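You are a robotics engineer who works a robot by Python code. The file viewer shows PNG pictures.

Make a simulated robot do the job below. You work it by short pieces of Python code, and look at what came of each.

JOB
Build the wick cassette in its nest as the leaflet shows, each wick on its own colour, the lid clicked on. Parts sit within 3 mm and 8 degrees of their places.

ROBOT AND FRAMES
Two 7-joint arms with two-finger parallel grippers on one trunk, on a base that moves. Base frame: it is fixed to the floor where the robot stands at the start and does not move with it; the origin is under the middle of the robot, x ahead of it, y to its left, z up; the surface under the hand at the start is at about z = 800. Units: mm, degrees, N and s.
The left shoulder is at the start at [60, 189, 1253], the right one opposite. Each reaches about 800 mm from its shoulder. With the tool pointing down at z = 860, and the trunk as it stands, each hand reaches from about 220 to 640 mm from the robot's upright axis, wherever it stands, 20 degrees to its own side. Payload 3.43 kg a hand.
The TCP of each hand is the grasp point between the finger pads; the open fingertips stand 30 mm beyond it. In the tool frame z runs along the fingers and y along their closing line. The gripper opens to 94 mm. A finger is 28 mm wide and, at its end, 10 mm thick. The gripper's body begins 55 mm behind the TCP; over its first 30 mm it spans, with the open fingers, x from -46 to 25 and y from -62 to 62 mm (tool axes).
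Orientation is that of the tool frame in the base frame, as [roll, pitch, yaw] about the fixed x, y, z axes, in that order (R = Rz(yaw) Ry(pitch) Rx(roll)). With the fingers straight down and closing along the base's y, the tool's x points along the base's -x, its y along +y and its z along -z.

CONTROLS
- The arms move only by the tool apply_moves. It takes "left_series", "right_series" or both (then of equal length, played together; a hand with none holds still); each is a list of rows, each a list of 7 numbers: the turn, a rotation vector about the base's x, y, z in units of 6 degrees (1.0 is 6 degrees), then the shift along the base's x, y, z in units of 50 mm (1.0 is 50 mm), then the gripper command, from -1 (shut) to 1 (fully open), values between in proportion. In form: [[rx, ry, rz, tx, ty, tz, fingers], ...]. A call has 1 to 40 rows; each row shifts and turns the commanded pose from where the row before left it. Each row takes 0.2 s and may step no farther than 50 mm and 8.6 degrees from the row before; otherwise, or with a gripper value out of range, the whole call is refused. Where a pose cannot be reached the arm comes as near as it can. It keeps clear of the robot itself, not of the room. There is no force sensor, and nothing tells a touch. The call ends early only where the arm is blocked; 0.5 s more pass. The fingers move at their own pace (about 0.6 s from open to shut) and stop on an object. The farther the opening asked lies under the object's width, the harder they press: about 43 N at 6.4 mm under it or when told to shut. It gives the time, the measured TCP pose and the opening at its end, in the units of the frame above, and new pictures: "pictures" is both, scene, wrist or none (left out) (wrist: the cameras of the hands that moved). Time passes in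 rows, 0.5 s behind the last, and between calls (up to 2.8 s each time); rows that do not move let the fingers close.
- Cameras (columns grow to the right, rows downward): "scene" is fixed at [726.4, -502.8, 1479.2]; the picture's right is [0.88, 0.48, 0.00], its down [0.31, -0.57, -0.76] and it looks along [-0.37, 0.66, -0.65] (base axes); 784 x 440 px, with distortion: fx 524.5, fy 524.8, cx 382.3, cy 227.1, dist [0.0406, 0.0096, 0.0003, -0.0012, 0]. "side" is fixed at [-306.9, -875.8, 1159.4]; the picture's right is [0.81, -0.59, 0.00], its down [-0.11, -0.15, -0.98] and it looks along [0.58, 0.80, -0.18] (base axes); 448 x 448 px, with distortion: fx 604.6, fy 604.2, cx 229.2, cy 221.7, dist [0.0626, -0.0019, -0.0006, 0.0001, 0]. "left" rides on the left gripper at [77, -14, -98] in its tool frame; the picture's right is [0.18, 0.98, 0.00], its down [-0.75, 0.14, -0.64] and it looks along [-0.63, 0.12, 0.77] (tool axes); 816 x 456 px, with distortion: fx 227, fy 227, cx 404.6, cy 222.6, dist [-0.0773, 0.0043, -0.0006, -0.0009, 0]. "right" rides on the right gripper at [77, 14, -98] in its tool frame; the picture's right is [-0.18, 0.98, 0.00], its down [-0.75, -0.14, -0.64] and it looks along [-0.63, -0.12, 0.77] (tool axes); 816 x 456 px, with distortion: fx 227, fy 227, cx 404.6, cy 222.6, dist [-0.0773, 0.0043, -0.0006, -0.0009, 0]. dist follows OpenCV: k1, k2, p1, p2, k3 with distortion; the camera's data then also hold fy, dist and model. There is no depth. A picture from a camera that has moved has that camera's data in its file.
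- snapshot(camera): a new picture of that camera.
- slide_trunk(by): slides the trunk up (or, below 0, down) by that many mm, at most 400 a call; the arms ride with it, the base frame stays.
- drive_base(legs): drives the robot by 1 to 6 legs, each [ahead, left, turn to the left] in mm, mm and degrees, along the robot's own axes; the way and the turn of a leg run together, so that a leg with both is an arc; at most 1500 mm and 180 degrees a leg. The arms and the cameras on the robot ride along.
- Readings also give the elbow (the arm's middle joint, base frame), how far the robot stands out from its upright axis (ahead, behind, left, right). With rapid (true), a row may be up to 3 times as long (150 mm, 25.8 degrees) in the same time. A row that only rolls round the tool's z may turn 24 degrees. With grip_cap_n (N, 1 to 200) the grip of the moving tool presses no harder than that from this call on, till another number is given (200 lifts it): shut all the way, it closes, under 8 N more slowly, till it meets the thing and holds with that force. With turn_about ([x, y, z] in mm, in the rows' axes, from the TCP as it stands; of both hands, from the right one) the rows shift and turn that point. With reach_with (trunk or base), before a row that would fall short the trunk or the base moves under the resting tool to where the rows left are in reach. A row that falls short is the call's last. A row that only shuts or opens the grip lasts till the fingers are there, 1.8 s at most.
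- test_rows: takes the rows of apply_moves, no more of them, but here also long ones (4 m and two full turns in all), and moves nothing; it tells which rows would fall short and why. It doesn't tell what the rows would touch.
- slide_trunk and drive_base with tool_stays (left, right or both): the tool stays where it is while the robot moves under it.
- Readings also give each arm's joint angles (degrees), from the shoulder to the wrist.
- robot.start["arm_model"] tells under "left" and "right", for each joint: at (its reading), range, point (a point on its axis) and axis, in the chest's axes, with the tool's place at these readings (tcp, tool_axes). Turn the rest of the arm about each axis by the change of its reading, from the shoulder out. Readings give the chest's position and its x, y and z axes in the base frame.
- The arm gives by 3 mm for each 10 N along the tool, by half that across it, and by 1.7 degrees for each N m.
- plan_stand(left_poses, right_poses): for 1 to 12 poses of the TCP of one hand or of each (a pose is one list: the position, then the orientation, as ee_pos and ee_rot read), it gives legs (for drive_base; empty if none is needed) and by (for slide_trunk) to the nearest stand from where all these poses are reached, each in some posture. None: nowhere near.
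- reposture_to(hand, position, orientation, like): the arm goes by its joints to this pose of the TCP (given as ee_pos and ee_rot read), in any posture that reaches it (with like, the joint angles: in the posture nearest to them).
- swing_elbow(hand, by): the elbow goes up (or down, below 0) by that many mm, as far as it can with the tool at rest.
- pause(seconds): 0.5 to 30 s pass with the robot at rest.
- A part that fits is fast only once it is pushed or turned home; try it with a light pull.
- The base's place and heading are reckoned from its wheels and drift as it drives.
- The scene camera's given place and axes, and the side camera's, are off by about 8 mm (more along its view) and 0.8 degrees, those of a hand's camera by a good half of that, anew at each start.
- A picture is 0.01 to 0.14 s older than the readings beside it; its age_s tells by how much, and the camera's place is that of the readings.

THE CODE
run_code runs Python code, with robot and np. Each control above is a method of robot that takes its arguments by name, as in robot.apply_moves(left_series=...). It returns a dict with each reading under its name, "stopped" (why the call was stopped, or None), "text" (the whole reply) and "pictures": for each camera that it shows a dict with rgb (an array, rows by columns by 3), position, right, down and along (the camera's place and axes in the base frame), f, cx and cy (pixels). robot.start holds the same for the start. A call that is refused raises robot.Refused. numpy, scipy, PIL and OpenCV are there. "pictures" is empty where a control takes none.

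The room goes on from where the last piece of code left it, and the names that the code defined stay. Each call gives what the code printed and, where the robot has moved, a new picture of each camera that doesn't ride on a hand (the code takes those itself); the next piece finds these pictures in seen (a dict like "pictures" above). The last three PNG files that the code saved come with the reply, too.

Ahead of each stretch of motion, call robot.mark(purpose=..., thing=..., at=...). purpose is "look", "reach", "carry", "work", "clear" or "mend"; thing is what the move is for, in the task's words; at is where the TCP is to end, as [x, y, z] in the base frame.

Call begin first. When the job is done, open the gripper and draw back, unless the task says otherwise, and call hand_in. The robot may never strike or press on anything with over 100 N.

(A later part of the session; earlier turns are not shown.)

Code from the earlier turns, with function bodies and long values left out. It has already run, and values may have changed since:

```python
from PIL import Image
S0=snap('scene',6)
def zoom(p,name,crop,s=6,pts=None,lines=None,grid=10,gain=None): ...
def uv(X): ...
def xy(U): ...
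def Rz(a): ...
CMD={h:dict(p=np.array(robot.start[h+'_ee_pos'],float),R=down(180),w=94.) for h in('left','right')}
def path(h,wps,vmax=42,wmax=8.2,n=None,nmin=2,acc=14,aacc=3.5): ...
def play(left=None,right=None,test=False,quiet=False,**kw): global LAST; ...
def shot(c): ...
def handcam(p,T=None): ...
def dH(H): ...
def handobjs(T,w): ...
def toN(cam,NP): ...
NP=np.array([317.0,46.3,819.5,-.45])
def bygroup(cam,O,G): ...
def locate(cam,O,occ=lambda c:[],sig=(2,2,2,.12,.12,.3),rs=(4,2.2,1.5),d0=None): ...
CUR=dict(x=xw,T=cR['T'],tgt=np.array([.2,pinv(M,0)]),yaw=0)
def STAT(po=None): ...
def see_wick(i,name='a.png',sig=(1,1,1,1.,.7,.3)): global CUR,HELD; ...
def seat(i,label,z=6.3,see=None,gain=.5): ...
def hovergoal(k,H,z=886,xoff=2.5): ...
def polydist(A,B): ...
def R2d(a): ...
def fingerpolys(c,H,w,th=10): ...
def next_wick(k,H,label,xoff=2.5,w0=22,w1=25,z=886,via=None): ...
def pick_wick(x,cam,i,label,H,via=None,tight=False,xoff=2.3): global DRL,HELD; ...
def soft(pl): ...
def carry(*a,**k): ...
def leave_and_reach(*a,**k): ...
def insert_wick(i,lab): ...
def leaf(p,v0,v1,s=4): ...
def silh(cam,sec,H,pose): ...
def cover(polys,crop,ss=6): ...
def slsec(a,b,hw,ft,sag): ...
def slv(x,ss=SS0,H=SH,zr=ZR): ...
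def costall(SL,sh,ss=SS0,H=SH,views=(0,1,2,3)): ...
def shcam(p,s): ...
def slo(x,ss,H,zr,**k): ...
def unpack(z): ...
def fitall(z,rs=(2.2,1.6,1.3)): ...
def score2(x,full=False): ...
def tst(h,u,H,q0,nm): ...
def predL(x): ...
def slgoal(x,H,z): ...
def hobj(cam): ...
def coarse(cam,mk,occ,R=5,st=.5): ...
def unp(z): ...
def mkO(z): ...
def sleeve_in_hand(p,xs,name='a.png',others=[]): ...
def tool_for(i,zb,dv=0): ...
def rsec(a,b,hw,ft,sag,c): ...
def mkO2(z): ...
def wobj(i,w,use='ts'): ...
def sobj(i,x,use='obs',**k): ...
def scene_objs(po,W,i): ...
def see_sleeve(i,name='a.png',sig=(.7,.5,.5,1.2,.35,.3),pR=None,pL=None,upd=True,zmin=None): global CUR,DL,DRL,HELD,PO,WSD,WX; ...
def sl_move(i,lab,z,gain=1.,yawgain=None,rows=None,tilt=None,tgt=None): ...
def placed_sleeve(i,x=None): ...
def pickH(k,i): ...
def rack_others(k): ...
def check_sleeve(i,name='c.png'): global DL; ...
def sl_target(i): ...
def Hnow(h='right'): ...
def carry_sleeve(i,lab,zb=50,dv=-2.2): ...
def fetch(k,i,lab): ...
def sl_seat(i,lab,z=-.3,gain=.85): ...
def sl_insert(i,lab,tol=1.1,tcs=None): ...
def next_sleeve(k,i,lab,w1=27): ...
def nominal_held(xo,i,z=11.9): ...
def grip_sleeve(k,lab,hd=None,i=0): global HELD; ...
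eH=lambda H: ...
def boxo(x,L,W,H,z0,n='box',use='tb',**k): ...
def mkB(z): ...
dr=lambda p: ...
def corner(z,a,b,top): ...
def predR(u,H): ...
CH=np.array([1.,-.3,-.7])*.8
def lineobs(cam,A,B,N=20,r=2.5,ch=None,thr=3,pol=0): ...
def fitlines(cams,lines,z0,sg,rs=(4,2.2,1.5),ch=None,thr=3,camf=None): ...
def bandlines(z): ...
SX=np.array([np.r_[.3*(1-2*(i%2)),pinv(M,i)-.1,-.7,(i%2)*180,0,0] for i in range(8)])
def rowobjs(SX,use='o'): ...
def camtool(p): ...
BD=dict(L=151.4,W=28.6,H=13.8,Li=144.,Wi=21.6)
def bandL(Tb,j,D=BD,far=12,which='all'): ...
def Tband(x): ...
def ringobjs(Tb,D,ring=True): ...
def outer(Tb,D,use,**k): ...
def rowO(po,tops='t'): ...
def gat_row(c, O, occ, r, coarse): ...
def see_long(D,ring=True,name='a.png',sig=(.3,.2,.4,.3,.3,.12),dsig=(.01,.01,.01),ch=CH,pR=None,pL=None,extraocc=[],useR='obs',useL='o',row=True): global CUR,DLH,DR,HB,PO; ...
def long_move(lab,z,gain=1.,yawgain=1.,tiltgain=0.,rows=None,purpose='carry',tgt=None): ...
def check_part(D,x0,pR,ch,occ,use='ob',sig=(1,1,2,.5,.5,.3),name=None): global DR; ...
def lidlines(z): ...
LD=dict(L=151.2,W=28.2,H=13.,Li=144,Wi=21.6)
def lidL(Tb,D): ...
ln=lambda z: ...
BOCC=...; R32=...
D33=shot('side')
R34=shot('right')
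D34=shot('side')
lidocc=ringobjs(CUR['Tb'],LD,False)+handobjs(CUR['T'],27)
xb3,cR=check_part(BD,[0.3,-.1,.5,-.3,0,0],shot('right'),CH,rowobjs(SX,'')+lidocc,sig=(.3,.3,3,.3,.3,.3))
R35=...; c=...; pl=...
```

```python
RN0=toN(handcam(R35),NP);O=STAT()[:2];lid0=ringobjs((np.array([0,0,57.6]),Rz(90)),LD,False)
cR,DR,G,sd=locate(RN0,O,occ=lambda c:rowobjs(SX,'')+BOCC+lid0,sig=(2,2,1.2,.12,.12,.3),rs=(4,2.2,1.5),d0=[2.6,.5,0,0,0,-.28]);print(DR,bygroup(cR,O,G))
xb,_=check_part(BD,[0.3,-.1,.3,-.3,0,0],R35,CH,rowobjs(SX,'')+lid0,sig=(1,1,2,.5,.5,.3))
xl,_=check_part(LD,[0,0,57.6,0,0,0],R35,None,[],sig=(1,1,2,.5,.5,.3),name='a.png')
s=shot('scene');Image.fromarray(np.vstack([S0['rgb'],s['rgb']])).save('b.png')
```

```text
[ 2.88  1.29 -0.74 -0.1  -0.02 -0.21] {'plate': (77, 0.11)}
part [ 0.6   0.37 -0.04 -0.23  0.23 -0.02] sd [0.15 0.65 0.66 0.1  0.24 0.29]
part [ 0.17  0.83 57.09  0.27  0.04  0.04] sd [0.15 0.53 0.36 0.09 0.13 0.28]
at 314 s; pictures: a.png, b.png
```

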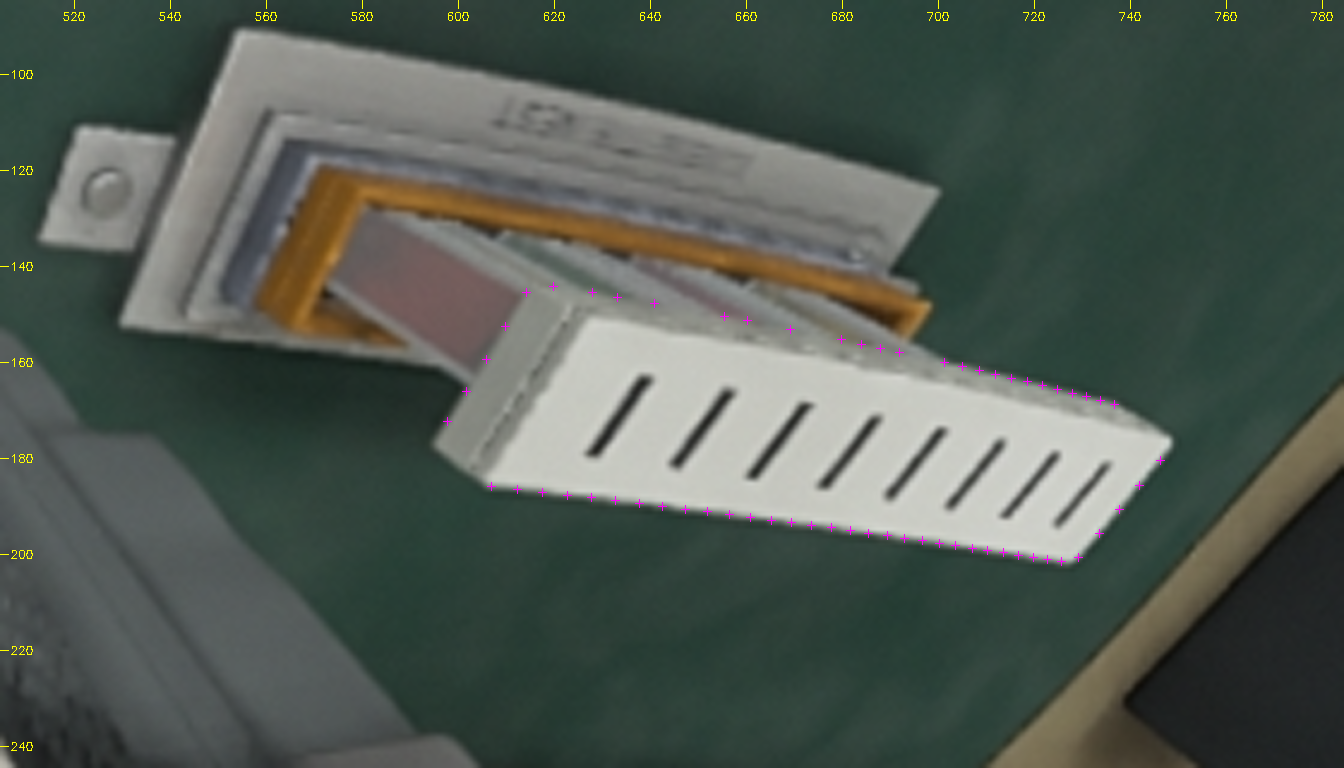

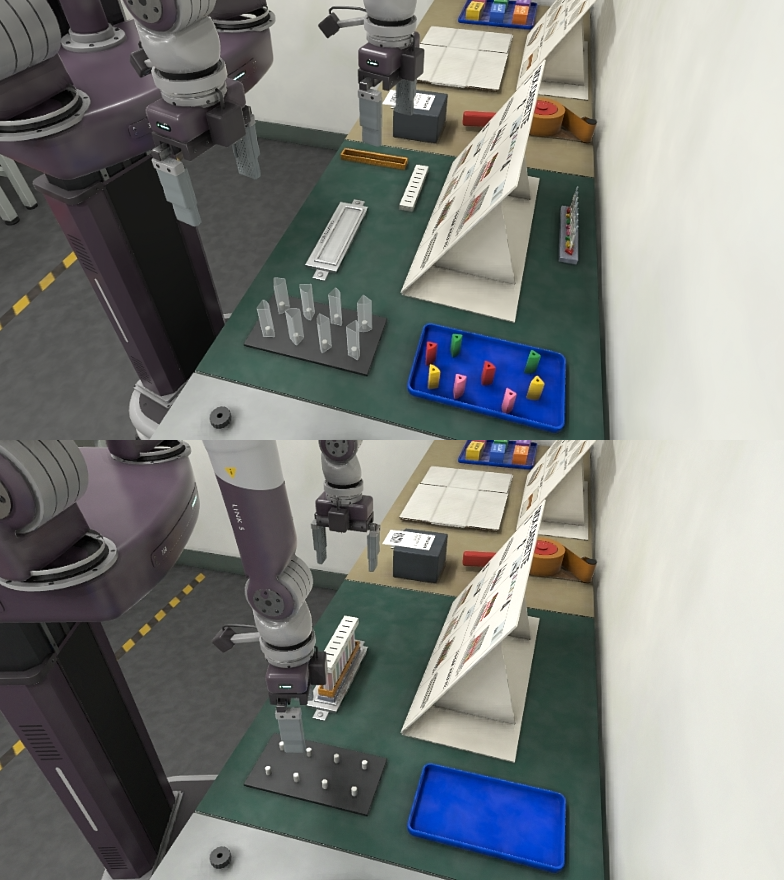

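Request:
hand_in()

```text
Handed in.
```

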